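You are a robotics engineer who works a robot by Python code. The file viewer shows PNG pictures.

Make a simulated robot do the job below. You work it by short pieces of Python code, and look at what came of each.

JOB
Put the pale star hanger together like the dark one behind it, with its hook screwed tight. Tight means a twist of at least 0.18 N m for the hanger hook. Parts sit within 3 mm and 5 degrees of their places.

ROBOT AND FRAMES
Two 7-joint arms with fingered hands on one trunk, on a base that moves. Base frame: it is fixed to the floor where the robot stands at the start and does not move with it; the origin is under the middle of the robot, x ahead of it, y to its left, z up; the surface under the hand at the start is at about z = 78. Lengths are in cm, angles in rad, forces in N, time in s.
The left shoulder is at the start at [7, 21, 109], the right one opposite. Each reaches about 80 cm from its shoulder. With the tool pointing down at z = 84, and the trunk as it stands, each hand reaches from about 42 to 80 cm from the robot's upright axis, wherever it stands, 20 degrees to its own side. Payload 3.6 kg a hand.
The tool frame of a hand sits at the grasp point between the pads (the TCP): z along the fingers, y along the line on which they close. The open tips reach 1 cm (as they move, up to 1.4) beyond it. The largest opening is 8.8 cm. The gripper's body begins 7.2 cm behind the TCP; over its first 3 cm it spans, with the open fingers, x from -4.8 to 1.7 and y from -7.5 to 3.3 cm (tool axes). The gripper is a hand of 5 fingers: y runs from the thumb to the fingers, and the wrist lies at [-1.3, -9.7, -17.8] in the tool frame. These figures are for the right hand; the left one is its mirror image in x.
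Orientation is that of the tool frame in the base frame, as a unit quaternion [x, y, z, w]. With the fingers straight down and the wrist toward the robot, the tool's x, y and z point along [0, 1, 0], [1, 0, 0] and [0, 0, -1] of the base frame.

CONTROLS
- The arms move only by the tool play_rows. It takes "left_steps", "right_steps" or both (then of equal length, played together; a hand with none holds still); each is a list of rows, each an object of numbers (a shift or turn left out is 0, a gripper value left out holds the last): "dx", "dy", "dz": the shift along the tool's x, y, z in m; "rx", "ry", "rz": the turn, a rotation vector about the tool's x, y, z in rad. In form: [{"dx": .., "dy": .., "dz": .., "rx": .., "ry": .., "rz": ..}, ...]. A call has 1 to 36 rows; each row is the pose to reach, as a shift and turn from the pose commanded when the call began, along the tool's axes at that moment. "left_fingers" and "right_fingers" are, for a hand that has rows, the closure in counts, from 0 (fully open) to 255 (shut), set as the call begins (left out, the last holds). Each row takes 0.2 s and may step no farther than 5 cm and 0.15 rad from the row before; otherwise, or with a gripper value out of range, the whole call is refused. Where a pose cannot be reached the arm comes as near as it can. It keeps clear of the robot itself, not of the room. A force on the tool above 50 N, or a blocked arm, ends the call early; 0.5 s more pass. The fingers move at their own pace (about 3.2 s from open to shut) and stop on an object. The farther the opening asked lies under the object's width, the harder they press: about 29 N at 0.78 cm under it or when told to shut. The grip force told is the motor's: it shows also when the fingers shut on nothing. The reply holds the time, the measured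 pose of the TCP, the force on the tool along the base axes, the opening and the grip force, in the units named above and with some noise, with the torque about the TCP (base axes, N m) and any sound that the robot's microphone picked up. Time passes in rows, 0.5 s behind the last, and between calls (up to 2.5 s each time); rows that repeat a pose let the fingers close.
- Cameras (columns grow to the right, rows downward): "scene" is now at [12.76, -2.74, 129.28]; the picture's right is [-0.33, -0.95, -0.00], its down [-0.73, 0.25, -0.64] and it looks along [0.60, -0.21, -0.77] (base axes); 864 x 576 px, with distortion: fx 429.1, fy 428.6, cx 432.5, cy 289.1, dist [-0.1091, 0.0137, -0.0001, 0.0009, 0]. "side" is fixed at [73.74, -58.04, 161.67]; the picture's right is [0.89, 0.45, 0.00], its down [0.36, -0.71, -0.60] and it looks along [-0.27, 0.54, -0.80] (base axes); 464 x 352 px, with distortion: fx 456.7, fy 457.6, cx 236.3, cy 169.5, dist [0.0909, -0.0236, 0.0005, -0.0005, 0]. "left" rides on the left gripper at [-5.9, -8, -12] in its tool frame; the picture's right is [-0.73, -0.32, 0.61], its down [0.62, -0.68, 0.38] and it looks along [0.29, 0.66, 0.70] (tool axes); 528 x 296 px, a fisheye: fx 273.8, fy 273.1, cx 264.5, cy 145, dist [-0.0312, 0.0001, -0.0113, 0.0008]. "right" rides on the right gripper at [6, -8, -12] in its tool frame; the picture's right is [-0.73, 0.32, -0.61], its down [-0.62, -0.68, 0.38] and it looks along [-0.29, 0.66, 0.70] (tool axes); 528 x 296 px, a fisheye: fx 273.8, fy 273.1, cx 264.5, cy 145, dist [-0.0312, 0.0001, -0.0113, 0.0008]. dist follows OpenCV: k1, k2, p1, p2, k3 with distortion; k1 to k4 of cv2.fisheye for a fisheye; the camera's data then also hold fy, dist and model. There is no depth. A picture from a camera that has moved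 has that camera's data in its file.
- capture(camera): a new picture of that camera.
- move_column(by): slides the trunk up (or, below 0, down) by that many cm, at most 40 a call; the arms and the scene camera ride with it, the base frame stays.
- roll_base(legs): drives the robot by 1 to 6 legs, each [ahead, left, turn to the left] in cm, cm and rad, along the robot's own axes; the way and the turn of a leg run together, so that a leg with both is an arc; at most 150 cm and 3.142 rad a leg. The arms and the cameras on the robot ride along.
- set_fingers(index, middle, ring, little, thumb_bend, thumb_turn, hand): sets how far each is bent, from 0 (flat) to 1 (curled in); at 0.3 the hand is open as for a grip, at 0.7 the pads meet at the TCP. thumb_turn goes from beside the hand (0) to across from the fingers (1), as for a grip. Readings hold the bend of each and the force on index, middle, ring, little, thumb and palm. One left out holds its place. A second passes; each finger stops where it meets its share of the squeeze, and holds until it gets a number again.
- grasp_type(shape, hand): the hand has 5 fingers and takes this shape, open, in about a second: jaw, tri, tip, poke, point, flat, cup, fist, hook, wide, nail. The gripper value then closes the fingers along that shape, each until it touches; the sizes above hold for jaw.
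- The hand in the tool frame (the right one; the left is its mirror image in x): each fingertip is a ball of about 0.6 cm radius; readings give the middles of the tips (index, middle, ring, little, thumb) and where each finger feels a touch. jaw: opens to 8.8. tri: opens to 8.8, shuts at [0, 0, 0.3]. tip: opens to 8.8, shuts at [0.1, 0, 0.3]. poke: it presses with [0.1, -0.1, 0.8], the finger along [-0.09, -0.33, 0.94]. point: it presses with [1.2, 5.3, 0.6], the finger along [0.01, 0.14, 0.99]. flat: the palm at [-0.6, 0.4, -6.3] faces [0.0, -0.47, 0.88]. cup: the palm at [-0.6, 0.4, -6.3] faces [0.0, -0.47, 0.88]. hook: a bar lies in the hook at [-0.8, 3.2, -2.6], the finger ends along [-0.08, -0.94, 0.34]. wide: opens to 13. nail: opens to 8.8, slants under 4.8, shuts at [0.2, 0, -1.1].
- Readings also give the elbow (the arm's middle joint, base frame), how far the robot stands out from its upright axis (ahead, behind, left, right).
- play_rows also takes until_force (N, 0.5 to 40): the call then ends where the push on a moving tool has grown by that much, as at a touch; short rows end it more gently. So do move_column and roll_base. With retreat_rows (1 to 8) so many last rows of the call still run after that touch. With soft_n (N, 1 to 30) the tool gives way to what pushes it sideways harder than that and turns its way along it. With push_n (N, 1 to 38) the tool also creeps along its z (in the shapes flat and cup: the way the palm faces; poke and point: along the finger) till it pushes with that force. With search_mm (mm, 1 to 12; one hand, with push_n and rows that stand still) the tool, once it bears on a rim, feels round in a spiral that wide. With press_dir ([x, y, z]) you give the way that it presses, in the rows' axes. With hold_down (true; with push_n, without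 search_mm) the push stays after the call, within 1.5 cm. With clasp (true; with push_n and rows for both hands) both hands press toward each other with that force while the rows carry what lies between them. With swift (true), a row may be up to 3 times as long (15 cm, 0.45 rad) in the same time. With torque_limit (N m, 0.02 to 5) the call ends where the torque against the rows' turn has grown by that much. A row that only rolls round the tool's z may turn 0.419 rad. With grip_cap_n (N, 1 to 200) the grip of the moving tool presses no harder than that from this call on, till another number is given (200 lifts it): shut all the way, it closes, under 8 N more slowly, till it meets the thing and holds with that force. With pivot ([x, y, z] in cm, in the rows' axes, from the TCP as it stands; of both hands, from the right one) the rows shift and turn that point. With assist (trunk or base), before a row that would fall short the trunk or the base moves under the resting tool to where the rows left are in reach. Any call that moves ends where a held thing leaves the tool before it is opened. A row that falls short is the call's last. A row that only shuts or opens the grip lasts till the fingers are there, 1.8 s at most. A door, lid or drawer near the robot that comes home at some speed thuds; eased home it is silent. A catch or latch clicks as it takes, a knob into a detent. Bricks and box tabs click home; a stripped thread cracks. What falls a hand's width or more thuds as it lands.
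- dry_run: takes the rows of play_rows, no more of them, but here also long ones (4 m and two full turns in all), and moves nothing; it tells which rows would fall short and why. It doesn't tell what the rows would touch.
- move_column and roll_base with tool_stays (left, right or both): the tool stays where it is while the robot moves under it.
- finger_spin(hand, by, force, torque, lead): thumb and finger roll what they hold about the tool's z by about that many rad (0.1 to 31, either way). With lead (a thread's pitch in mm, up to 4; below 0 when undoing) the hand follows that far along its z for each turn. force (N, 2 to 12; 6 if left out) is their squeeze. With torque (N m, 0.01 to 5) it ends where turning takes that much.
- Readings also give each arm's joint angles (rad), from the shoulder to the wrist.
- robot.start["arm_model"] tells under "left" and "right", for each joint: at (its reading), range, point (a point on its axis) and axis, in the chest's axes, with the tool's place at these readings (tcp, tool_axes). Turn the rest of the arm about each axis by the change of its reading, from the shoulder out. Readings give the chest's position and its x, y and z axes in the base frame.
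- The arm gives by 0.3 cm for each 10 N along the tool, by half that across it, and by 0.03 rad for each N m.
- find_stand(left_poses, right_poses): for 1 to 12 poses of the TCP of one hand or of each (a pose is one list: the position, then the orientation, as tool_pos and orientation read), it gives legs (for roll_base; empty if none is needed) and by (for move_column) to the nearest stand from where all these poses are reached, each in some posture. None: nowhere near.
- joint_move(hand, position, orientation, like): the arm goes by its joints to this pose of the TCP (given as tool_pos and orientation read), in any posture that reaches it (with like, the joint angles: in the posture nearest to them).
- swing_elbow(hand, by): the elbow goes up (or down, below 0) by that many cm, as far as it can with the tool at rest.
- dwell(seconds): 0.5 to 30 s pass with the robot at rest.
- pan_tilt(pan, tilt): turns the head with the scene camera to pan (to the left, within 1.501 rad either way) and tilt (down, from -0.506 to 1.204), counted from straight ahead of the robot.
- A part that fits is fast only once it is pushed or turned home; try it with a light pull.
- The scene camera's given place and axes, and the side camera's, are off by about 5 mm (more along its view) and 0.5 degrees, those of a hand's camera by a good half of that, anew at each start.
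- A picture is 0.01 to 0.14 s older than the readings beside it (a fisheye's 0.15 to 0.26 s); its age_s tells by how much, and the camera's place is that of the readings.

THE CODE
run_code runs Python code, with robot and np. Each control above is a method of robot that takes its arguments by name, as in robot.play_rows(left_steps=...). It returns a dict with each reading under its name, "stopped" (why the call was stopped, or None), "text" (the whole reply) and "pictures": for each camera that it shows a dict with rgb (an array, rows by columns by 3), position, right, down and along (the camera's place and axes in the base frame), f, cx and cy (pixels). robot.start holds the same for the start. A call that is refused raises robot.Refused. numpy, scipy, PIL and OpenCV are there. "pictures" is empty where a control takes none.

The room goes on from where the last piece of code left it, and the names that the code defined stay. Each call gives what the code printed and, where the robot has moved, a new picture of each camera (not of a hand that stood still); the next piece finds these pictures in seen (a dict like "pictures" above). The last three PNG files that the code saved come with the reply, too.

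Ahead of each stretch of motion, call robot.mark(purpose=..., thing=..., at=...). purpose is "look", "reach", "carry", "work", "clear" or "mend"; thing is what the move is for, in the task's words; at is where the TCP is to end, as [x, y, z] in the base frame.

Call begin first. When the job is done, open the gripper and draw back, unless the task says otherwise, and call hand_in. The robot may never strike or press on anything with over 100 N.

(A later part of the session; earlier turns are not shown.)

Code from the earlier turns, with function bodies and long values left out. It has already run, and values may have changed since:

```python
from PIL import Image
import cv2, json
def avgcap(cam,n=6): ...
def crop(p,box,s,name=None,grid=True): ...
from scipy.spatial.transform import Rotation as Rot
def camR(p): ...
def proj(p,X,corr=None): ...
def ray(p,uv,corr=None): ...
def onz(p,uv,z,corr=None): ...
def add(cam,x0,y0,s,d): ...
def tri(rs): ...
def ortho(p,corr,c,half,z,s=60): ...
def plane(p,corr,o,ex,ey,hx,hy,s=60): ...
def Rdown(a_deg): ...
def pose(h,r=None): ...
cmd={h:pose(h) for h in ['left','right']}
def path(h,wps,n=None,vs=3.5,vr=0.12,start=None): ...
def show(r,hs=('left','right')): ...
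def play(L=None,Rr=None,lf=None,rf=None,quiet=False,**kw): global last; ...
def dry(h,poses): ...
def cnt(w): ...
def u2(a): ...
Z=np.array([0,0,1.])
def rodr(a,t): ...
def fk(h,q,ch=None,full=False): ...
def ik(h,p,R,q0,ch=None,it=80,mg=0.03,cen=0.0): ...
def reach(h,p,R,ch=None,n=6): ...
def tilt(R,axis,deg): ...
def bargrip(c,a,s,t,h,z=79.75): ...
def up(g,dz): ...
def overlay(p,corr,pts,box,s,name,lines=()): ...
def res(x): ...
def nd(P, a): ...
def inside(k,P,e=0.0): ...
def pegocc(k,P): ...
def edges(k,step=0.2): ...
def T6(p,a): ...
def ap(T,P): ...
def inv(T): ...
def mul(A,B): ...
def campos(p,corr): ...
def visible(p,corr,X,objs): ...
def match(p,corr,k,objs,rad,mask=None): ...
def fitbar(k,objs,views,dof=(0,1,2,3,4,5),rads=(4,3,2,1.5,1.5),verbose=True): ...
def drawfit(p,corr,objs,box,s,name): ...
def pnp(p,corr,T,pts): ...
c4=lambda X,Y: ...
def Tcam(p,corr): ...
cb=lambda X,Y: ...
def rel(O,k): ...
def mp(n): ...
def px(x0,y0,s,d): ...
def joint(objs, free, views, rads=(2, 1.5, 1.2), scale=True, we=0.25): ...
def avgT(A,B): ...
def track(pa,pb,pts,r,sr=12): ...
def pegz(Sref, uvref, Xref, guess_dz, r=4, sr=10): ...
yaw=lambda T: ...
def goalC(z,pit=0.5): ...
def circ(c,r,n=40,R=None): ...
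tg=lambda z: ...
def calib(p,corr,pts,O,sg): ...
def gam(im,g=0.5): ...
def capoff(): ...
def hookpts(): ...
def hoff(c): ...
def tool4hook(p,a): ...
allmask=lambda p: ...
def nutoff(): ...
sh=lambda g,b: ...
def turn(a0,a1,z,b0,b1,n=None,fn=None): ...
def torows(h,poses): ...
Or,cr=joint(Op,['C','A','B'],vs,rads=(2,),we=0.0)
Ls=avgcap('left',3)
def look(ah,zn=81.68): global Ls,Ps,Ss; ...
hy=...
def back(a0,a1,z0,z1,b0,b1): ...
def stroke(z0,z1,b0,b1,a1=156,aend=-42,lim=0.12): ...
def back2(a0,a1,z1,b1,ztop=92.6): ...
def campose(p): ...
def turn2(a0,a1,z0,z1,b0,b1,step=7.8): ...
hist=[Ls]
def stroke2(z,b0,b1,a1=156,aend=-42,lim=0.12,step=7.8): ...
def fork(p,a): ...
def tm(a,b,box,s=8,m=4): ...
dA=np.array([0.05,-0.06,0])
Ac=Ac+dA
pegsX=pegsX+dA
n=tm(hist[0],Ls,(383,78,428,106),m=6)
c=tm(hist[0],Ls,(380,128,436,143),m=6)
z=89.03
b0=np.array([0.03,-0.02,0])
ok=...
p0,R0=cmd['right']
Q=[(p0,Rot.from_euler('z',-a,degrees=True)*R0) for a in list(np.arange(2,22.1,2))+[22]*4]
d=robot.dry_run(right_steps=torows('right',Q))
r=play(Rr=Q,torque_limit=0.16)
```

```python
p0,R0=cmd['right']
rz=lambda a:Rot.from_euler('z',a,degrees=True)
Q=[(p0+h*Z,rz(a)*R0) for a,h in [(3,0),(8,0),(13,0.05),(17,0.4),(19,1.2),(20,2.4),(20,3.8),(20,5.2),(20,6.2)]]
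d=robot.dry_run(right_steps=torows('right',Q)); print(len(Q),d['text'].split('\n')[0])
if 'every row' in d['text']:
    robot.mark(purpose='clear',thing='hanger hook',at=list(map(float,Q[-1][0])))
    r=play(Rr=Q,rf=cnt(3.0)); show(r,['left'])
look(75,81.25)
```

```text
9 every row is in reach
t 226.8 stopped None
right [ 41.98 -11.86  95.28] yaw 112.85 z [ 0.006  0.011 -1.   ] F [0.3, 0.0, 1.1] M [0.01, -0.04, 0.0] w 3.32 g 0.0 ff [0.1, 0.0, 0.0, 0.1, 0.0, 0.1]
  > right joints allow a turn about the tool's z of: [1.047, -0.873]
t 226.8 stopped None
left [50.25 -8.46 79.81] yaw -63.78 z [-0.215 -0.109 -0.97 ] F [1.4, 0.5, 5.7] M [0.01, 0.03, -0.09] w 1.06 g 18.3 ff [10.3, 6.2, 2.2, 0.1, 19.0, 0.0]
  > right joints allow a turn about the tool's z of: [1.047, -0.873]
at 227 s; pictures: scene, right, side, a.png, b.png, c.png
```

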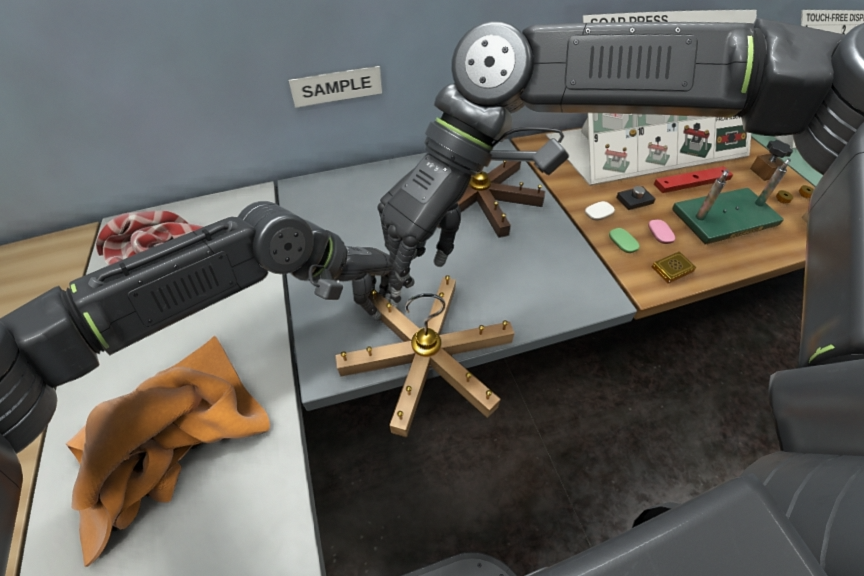

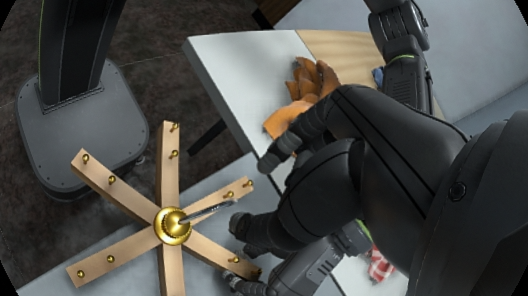

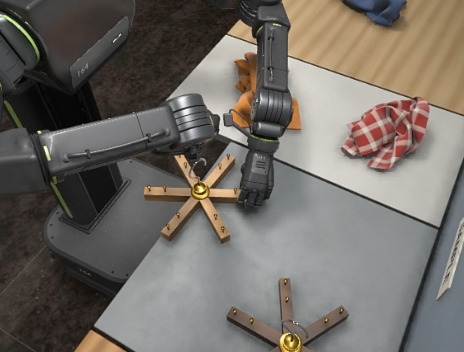

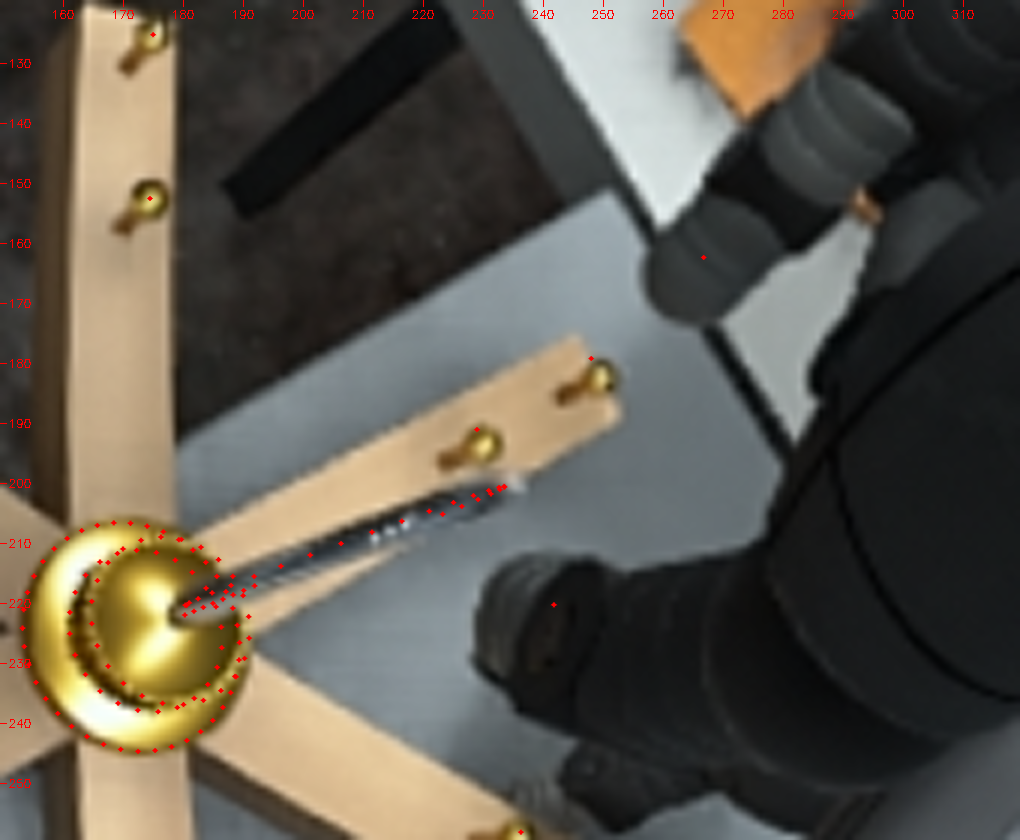

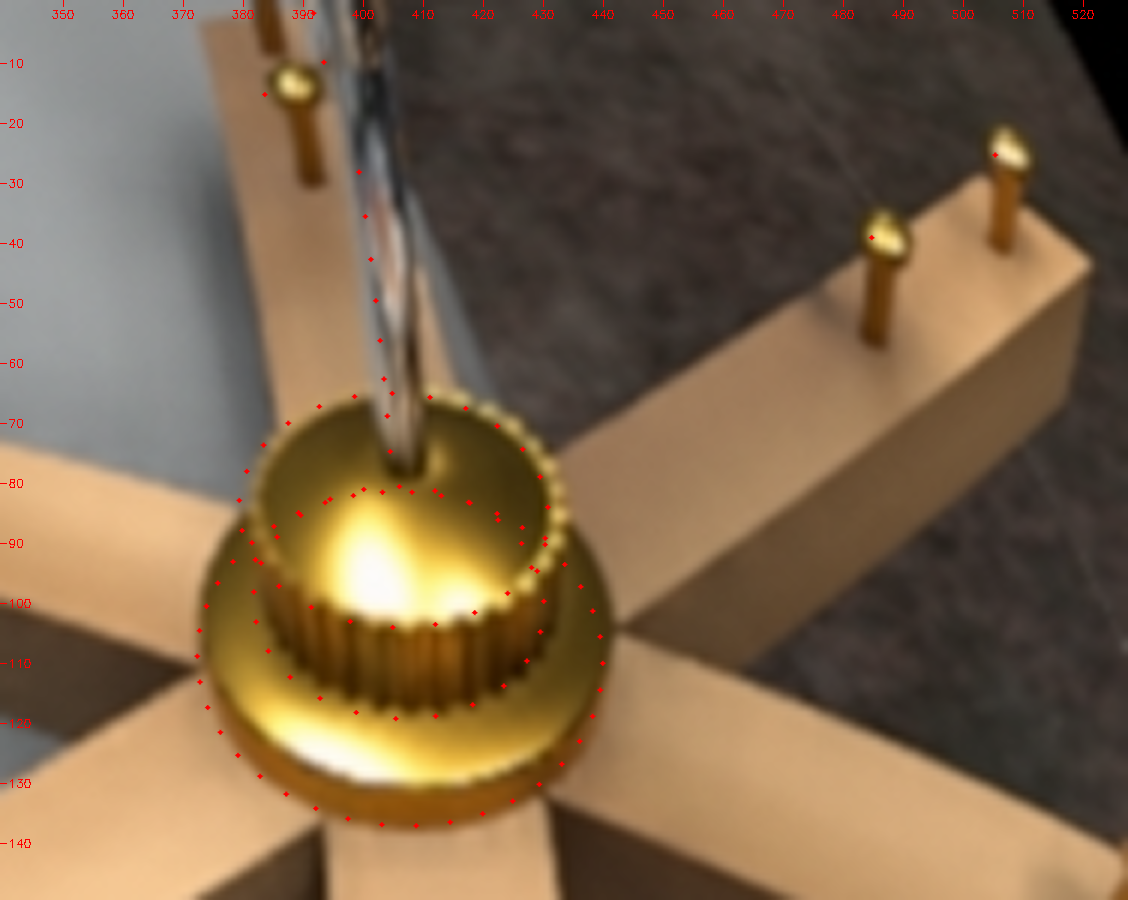

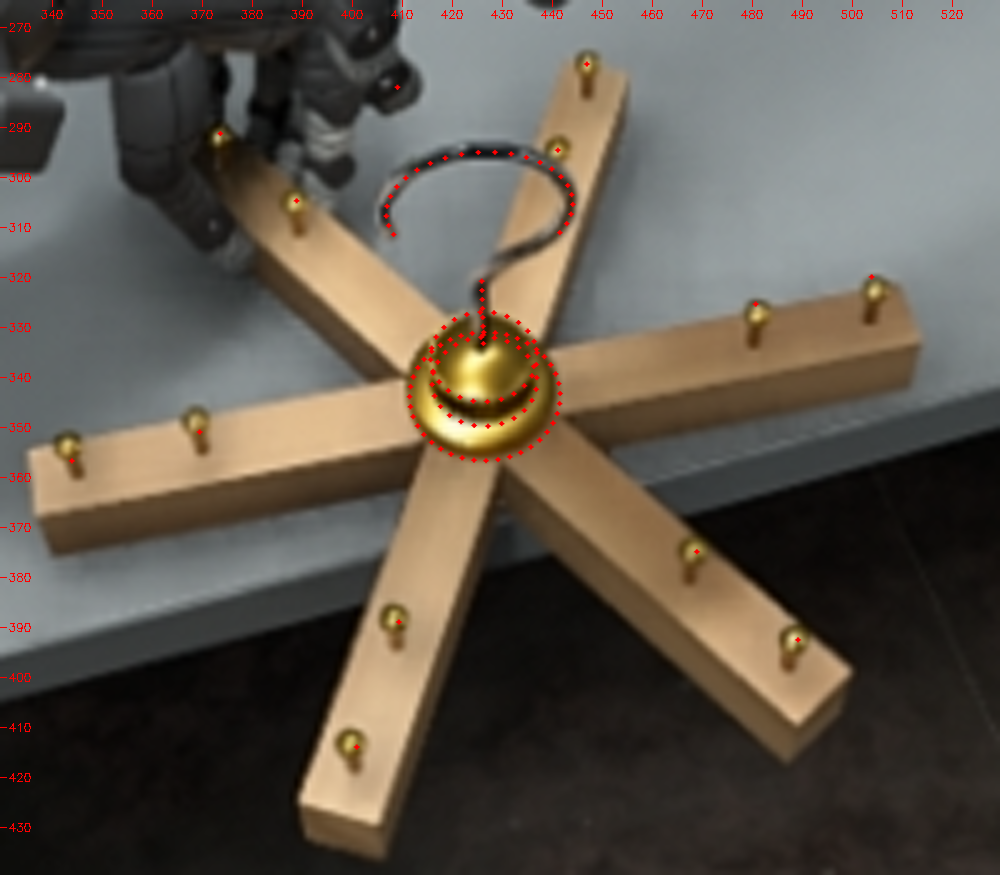

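```python
cmd['left']=pose('left'); pl,Rl=cmd['left']
QL=[(pl+h*Z,Rl) for h in [0.05,0.1,0.15,0.2,0.4,1.0,2.0,3.4]]
QL+=[(pl+np.array(v),Rl) for v in [(0.1,0.2,5.2),(0.2,0.8,7.3),(0.2,1.9,9.5),(0,3.5,11.6),(-0.3,5.4,13.4),(-0.6,7.4,14.8),(-0.9,9.3,15.8),(-1.2,10.9,16.5),(-1.4,12,16.9),(-1.5,12.5,17)]]
pr,Rr0=cmd['right']
QR=path('right',[(np.array([41.,-27.,100.]),Rdown(85))],n=len(QL))
d=robot.dry_run(left_steps=torows('left',QL),right_steps=torows('right',QR)); print(d['text'])
if 'every row' in d['text']:
    robot.mark(purpose='clear',thing='pale star hanger',at=list(map(float,QL[-1][0])))
    r=play(L=QL,Rr=QR,lf=cnt(4.6),rf=cnt(6))
Ss=avgcap('scene',6); Sd=avgcap('side',6)
Image.fromarray(crop(Ss,(310,130,570,450),4)).save('a.png'); Image.fromarray(crop(Sd,(130,140,370,352),5)).save('b.png')
```

```text
every row is in reach
left fingertips at the last pose, as now bent (base frame): [[48.4, 3.0, 96.2], [49.8, 3.6, 96.0], [51.2, 4.1, 95.9], [52.1, 5.3, 96.7], [47.7, 5.6, 96.3]]
right fingertips at the last pose, as now bent (base frame): [[41.0, -24.7, 99.8], [41.5, -27.4, 104.1], [42.8, -27.7, 104.8], [43.8, -27.9, 105.3], [40.6, -29.1, 99.9]]
t 231.0 stopped None
left [48.67  4.07 96.56] yaw -63.56 z [-0.216 -0.106 -0.971] F [-0.3, 0.2, -0.3] M [0.0, -0.02, -0.02] w 4.55 g 0.0 ff [0.2, 0.0, 0.0, 0.0, 0.0, 0.0]
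right [ 40.72 -27.09 100.  ] yaw 84.38 z [ 0.002 -0.002 -1.   ] F [0.1, 0.0, 0.1] M [0.03, -0.03, 0.0] w 5.7 g 0.1 ff [0.1, 0.1, 0.1, 0.1, 0.1, 0.1]
  > left joints allow a turn about the tool's z of: [0.873, -2.443]
  > right joints allow a turn about the tool's z of: [2.094, -0.524]
at 231 s; pictures: scene, right, left, side, a.png, b.png
```

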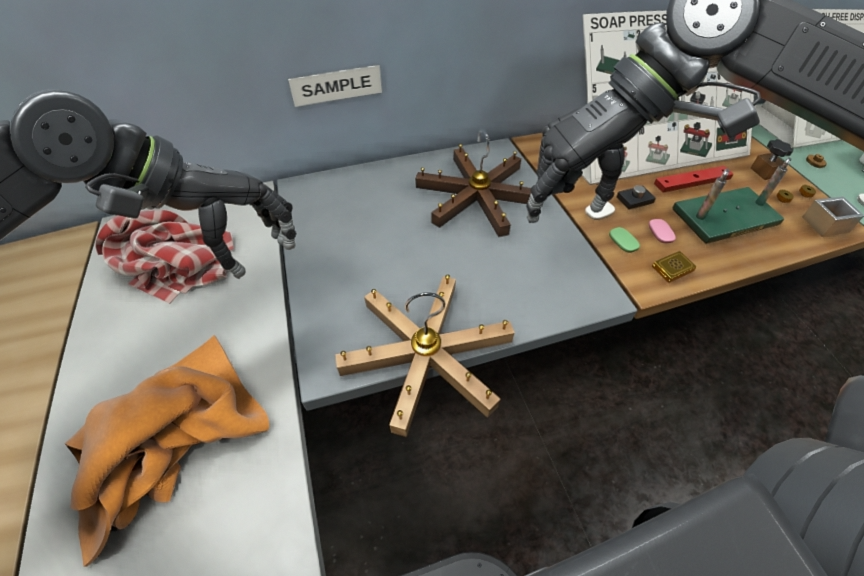

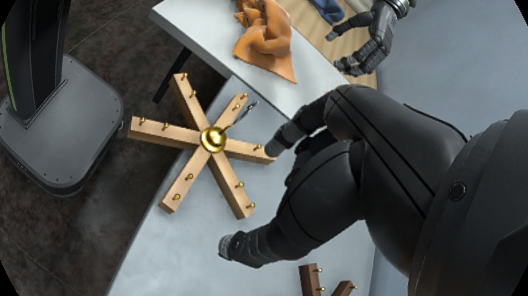

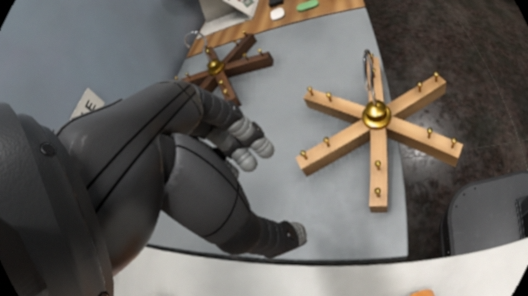

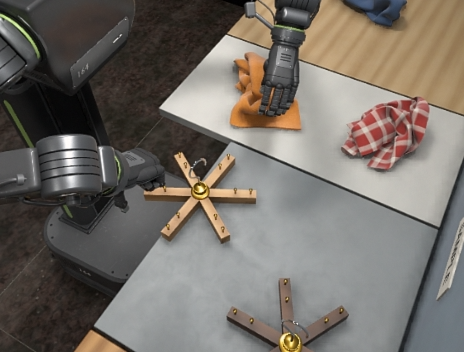

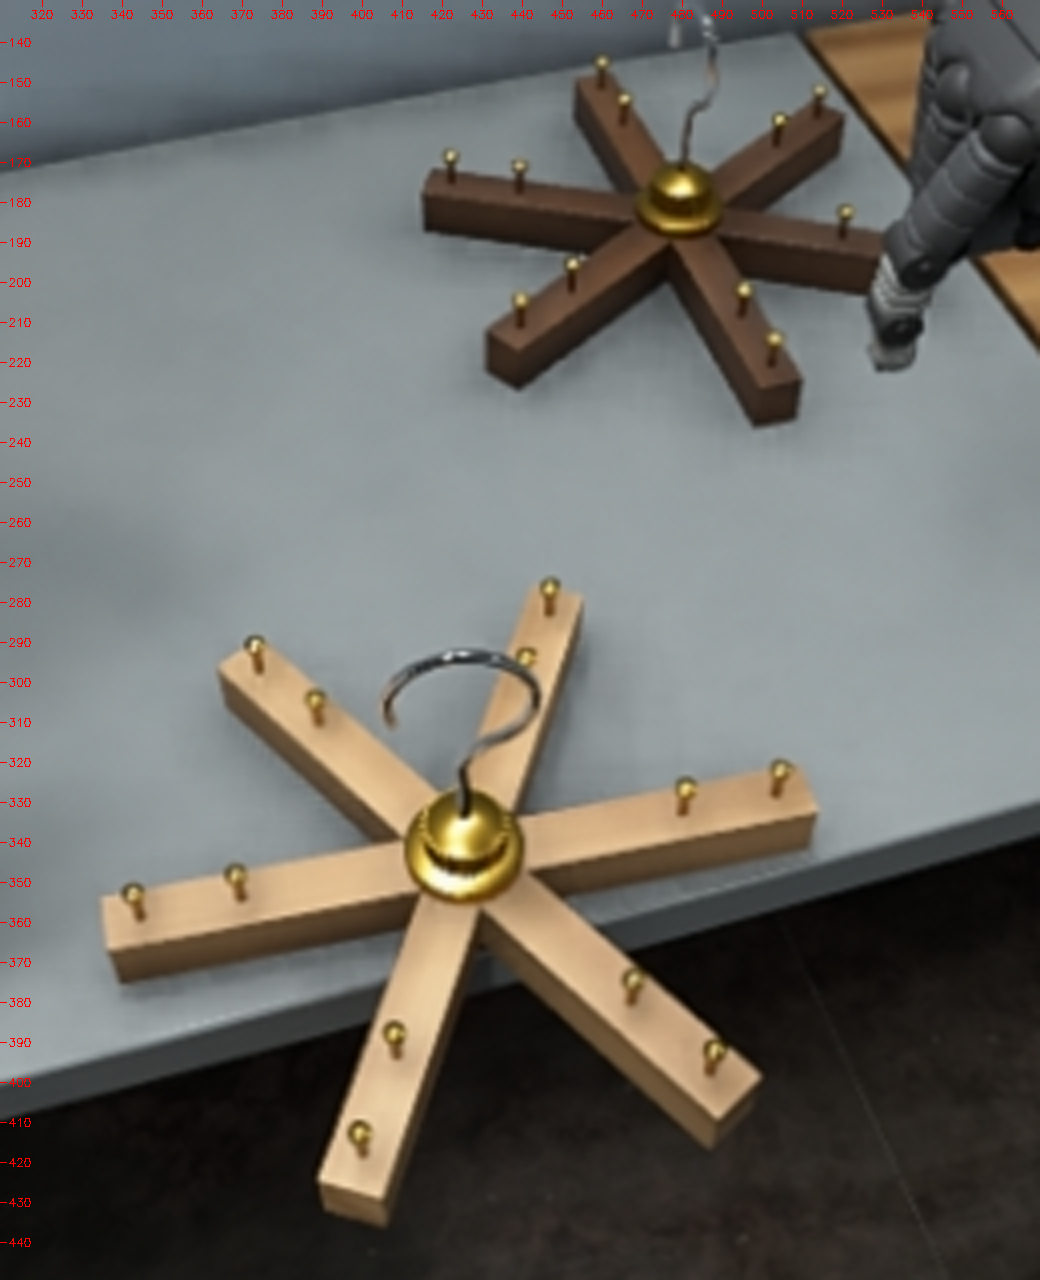

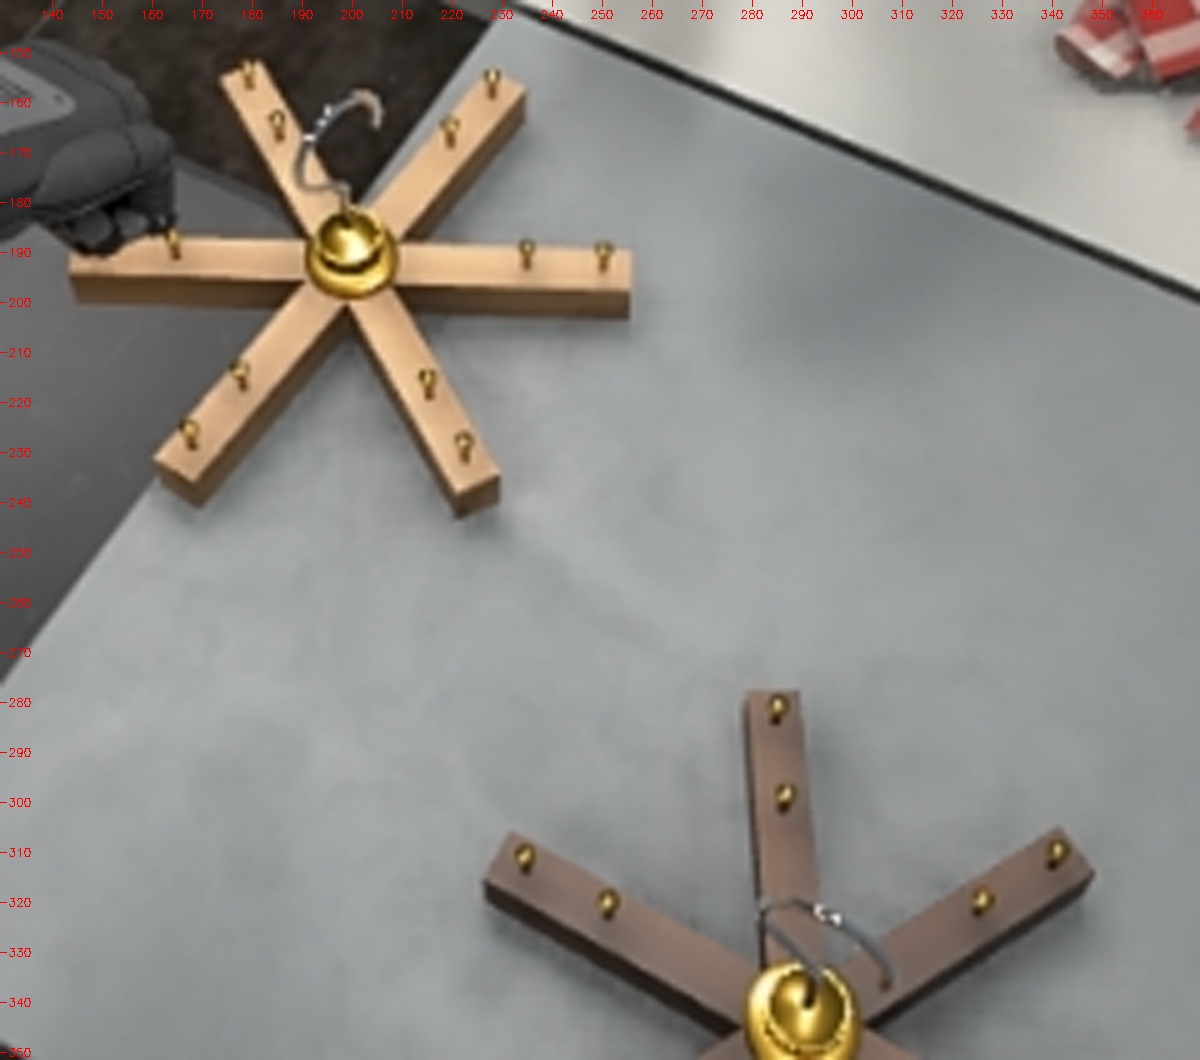

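```python
s0=robot.start['pictures']
Image.fromarray(np.vstack([s0['scene']['rgb'],Ss['rgb']])).save('a.png')
Image.fromarray(cv2.resize(np.hstack([s0['side']['rgb'],Sd['rgb']]),None,fx=1.6,fy=1.6,interpolation=cv2.INTER_CUBIC)).save('b.png')
from scipy.optimize import least_squares
sc=np.array([(134,895),(254,647),(550,589),(780,771),(714,1051),(360,1132)])/4+[310,130]-0.5
sd=np.array([(492,78),(603,251),(464,440),(190,429),(np.nan,np.nan),(248,69)])/5+[130,140]-0.5
P=[]
for a,b in zip(sc,sd):
    f=lambda X:np.r_[proj(Ss,X[None],cr[2])[0]-a,(proj(Sd,X[None],cr[3])[0]-b) if not np.isnan(b[0]) else [10*(X[2]-pegsX[0,2])]]
    s=least_squares(f,Ac+81*Z); P.append(s.x); print(s.x,np.abs(s.fun).max())
P=np.array(P)
for i in range(3):
    d=P[i]-P[i+3]; print('bar',np.degrees(np.arctan2(d[1],d[0])).round(1),(P[i]+P[i+3])/2)
```

```text
[43.212 -1.121 81.941] 0.13826668925591434
[51.754 -7.295 81.954] 0.2724520842432696
[ 50.771 -18.073  82.001] 0.07588421925296984
[ 40.748 -22.517  81.938] 0.05173938160186253
[ 32.16  -16.305  81.986] 0.0
[33.226 -5.634 81.972] 0.13008900102605025
bar 83.4 [ 41.98  -11.819  81.939]
bar 24.7 [ 41.957 -11.8    81.97 ]
bar -35.3 [ 41.998 -11.854  81.987]
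at 231 s; pictures: a.png, b.png
```

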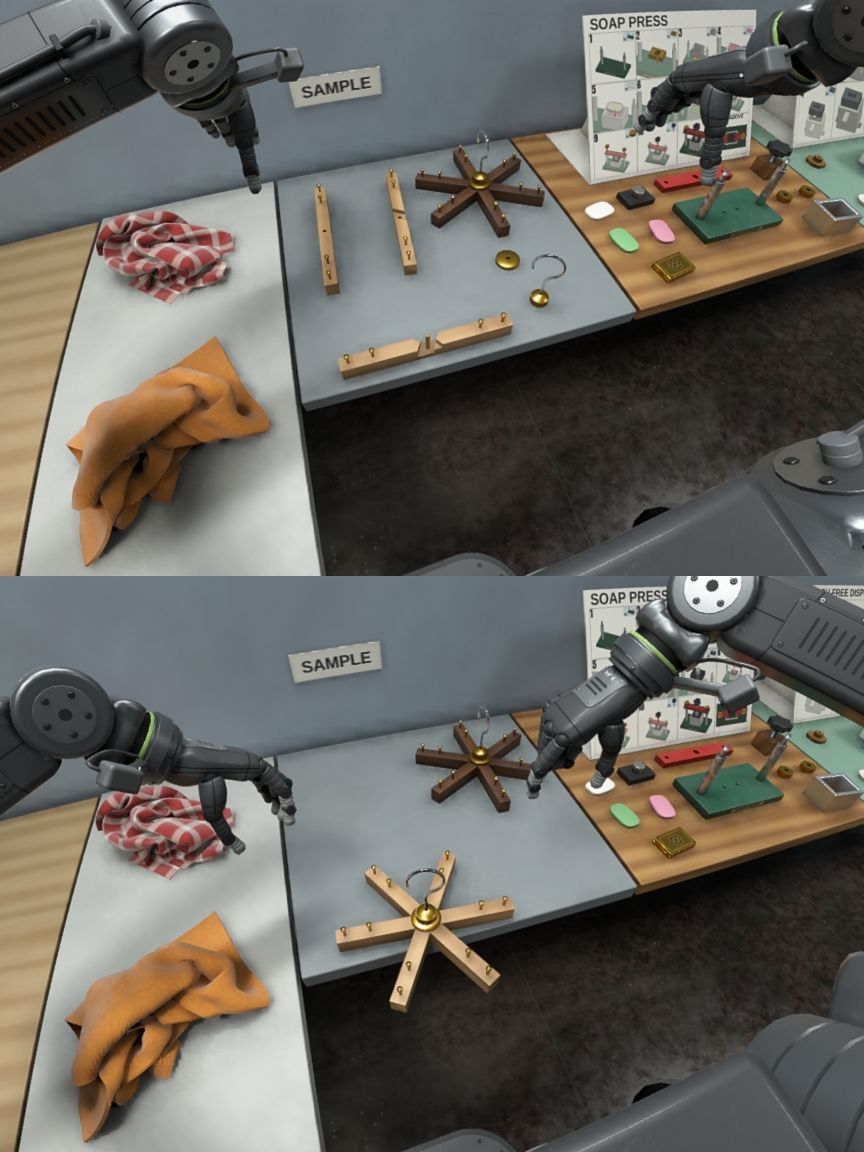

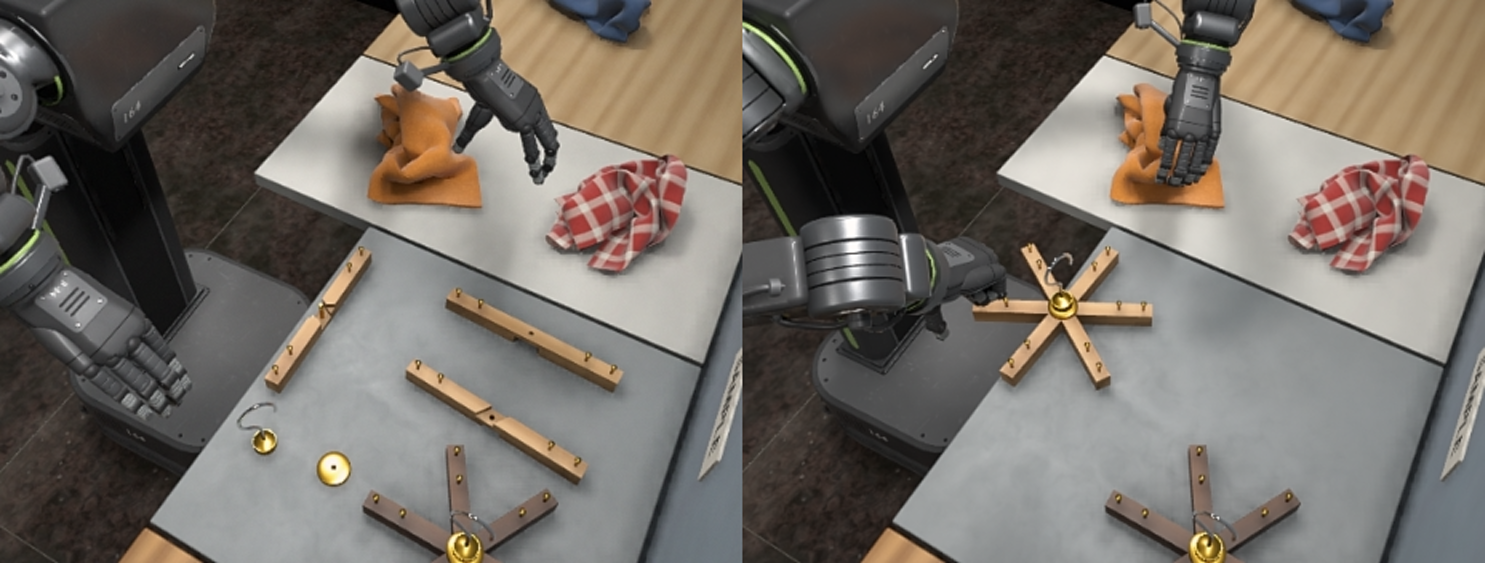

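Request:
hand_in()

```text
Handed in.
```

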